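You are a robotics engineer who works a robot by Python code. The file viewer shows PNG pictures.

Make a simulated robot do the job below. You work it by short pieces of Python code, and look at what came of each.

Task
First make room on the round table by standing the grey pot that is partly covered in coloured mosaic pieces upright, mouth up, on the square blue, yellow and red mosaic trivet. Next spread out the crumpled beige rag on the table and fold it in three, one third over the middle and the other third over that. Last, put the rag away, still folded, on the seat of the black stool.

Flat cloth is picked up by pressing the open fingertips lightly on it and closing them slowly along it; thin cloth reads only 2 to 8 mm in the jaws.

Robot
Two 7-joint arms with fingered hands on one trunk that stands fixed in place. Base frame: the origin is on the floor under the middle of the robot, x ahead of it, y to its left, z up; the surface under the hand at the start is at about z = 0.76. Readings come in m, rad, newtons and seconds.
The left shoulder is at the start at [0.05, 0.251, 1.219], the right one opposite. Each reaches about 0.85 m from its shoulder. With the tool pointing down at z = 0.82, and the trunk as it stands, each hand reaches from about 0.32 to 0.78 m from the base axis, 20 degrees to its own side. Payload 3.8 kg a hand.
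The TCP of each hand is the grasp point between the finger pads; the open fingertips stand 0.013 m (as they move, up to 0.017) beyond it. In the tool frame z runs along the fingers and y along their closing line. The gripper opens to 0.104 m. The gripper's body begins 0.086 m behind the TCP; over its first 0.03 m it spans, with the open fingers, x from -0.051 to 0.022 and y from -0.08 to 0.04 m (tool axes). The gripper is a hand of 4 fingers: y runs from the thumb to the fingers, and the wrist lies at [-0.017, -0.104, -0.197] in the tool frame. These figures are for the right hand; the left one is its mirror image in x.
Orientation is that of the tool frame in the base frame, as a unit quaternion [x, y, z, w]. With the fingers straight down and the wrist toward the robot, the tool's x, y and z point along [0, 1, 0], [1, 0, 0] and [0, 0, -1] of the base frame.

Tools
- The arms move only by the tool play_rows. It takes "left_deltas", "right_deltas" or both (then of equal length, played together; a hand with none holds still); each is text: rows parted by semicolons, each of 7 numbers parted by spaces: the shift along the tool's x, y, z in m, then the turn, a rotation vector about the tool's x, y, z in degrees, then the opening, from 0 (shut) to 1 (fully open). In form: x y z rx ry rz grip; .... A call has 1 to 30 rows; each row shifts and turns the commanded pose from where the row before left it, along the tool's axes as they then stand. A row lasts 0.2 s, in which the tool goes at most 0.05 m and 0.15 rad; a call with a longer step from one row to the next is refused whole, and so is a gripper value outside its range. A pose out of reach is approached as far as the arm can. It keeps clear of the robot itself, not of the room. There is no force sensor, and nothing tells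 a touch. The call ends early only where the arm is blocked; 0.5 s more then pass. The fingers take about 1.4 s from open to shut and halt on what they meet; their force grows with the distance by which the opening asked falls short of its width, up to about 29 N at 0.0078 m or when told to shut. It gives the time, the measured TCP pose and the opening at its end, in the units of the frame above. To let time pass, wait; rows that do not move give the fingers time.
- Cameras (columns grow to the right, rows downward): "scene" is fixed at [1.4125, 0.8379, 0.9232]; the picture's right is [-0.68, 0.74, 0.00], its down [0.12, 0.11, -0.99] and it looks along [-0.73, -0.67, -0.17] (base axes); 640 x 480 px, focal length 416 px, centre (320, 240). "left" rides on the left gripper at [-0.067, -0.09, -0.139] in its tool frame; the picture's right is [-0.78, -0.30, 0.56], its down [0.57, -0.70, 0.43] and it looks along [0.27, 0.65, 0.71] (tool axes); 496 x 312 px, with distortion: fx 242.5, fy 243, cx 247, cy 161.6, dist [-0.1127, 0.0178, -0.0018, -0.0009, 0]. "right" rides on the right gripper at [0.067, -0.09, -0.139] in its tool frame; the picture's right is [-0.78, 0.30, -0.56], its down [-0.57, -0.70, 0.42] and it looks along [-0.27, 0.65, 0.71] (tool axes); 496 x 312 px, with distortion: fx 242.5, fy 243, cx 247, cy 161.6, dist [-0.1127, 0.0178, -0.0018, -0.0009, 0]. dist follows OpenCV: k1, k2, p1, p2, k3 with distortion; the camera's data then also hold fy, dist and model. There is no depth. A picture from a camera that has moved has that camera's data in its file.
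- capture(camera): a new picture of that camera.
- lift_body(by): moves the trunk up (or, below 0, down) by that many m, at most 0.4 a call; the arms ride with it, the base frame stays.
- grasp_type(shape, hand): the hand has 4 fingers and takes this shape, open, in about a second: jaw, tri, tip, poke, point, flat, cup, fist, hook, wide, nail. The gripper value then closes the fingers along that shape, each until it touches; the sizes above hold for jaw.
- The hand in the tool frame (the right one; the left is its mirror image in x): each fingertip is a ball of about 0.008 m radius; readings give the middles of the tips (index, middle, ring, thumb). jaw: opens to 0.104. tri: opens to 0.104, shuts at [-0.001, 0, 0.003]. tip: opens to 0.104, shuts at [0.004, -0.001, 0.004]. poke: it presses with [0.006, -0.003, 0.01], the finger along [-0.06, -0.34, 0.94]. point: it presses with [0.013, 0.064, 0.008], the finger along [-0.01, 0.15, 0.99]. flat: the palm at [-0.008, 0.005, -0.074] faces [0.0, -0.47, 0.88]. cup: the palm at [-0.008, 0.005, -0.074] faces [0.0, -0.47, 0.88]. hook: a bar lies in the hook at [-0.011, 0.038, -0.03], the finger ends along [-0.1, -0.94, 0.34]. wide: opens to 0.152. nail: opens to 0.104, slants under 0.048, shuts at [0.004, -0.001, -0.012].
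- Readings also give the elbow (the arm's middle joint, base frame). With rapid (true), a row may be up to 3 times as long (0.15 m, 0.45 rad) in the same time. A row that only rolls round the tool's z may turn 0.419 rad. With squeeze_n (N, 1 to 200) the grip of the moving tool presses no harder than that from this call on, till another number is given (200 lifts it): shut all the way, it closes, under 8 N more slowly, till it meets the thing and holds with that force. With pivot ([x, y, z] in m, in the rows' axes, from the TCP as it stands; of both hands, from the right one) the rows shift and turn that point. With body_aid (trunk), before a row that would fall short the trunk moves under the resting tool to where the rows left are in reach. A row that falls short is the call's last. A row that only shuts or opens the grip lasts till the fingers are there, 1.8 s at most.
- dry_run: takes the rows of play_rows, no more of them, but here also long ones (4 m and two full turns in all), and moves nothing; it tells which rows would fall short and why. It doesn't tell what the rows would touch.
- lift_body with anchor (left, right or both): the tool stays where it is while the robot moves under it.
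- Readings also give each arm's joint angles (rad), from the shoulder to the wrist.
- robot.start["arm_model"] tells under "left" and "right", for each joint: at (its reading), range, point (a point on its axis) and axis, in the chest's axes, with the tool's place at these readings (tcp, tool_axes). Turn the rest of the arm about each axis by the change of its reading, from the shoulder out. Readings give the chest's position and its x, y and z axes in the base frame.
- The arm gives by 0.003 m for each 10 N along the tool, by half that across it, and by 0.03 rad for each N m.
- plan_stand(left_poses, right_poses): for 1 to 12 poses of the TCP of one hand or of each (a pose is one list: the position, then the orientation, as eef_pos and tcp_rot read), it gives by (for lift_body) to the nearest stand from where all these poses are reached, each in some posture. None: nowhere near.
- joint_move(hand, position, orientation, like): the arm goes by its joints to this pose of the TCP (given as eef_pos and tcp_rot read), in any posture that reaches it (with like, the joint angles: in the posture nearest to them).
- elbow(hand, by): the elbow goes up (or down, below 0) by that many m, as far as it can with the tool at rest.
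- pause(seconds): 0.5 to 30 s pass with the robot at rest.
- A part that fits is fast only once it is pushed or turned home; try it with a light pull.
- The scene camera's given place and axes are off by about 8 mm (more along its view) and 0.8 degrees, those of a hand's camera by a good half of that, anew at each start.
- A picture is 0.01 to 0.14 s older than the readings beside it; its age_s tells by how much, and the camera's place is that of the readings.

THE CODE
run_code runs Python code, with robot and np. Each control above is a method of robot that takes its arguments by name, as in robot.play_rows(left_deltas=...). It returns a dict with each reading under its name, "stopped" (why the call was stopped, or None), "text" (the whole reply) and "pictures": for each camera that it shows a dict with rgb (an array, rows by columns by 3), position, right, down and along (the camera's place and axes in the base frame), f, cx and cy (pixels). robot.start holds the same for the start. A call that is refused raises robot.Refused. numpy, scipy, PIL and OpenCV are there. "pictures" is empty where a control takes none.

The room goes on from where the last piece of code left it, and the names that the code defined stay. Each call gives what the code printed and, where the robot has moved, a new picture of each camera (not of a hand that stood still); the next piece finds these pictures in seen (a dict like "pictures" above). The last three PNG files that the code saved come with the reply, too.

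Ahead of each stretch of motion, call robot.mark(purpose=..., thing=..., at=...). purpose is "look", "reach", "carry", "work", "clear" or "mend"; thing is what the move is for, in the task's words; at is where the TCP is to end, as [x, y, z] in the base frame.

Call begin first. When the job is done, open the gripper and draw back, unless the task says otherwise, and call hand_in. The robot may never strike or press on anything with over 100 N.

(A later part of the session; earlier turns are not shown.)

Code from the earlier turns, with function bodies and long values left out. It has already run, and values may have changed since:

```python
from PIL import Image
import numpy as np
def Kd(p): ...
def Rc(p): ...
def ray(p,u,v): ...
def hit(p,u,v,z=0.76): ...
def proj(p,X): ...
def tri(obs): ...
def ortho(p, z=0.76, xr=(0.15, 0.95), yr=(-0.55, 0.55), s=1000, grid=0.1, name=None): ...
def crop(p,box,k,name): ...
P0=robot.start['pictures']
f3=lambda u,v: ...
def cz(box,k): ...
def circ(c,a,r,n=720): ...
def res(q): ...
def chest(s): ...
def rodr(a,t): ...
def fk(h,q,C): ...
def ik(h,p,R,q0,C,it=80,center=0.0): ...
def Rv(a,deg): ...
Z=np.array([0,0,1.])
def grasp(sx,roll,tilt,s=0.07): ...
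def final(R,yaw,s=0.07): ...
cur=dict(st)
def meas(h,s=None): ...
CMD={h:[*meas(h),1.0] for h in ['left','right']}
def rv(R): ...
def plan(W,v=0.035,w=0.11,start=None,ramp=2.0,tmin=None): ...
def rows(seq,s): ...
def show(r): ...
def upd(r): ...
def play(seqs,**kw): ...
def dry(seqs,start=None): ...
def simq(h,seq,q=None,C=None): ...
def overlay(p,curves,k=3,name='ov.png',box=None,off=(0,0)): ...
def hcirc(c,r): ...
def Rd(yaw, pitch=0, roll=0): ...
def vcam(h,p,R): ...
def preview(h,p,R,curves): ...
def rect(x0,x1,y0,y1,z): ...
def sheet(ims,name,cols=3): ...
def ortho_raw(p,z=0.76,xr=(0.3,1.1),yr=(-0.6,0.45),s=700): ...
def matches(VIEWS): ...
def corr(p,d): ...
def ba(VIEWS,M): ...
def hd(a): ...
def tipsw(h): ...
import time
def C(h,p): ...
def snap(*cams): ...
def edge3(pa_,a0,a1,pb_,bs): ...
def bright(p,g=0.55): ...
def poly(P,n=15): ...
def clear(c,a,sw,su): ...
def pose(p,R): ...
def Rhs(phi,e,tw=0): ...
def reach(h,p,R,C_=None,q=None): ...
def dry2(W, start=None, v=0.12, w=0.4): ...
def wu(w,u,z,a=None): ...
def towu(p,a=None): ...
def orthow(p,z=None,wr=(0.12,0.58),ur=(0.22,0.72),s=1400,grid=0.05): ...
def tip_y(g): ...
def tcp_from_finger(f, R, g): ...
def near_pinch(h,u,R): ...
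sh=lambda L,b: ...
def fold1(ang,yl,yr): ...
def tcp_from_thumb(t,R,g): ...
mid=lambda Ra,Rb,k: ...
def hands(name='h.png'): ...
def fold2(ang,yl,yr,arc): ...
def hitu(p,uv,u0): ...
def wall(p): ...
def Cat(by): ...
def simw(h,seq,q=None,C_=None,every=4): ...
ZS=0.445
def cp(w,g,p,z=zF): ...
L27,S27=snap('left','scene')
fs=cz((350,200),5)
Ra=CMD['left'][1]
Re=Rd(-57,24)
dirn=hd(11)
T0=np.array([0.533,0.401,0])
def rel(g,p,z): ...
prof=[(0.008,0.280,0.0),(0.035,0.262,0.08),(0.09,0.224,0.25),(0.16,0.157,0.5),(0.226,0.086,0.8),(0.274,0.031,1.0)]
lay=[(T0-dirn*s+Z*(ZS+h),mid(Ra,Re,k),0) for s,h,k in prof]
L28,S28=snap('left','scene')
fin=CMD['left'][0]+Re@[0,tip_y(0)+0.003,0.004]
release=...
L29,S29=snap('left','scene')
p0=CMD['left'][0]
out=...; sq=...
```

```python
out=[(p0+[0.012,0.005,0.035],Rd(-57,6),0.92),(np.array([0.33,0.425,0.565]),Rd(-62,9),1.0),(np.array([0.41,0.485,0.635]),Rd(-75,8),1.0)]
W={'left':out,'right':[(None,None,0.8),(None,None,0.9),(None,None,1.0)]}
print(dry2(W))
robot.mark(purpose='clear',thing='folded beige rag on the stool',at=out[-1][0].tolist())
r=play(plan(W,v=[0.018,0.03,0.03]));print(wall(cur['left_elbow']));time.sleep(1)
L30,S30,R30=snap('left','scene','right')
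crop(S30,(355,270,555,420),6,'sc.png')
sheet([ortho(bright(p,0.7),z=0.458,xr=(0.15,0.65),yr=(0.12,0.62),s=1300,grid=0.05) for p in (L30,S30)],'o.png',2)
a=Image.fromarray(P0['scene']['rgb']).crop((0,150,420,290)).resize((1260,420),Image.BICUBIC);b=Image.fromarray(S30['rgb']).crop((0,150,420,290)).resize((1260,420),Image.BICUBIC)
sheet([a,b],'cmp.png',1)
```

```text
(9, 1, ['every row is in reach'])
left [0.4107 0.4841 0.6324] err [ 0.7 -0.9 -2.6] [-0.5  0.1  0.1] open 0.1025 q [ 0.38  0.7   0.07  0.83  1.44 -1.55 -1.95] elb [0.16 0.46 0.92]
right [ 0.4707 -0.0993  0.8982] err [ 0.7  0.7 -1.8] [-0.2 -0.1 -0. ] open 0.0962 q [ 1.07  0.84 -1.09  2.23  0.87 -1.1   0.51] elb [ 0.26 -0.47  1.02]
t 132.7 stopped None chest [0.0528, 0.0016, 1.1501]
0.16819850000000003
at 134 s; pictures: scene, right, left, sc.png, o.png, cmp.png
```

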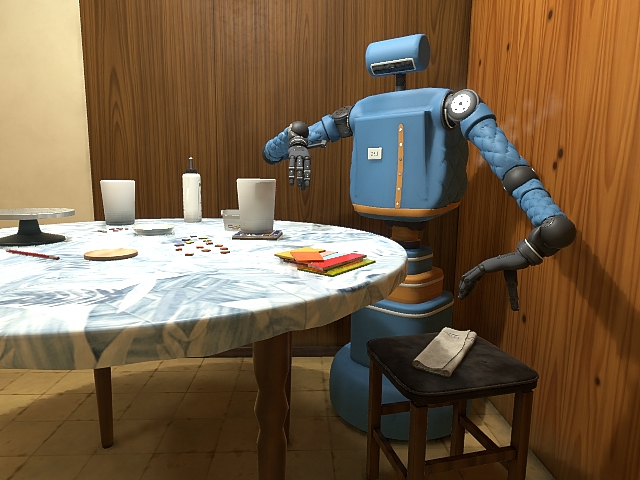

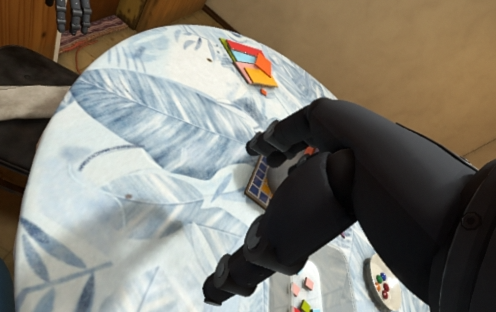

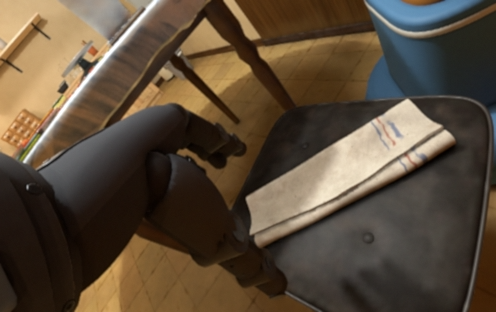

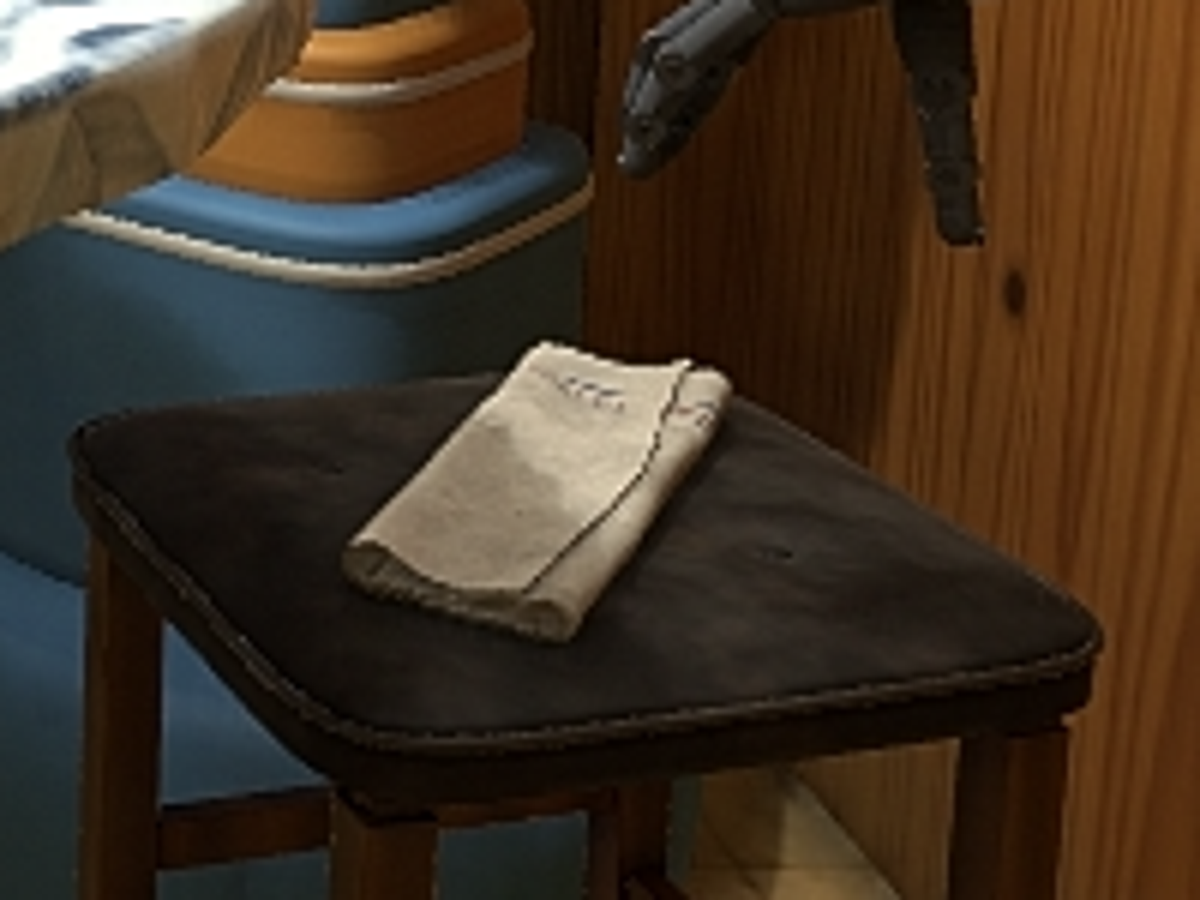

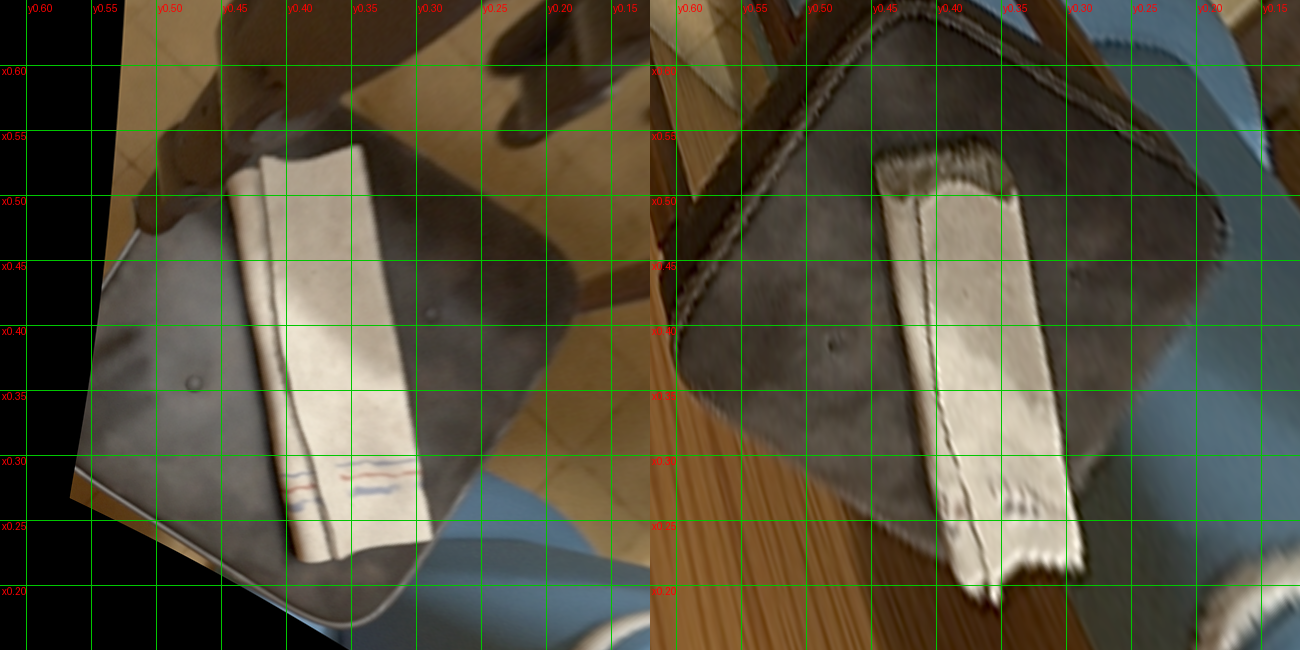

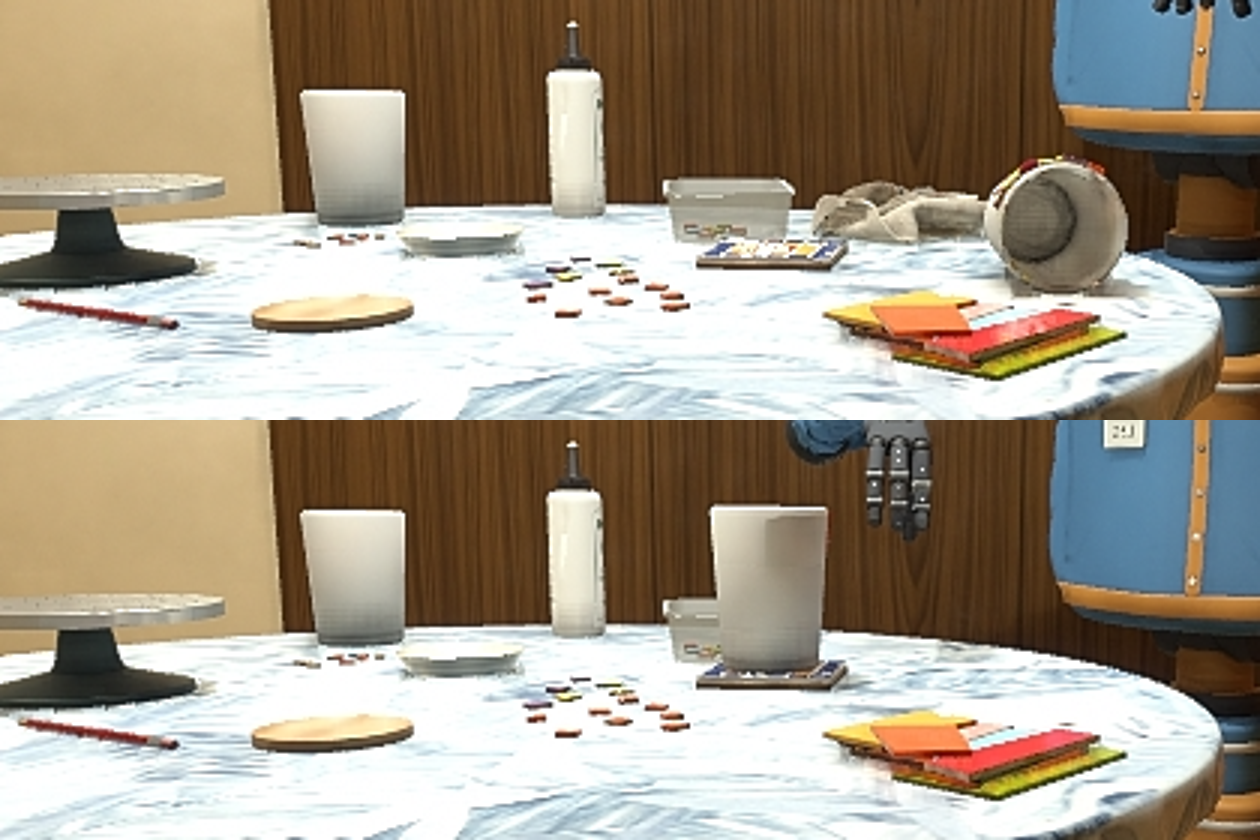

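Request:
hand_in()

```text
Handed in.
```

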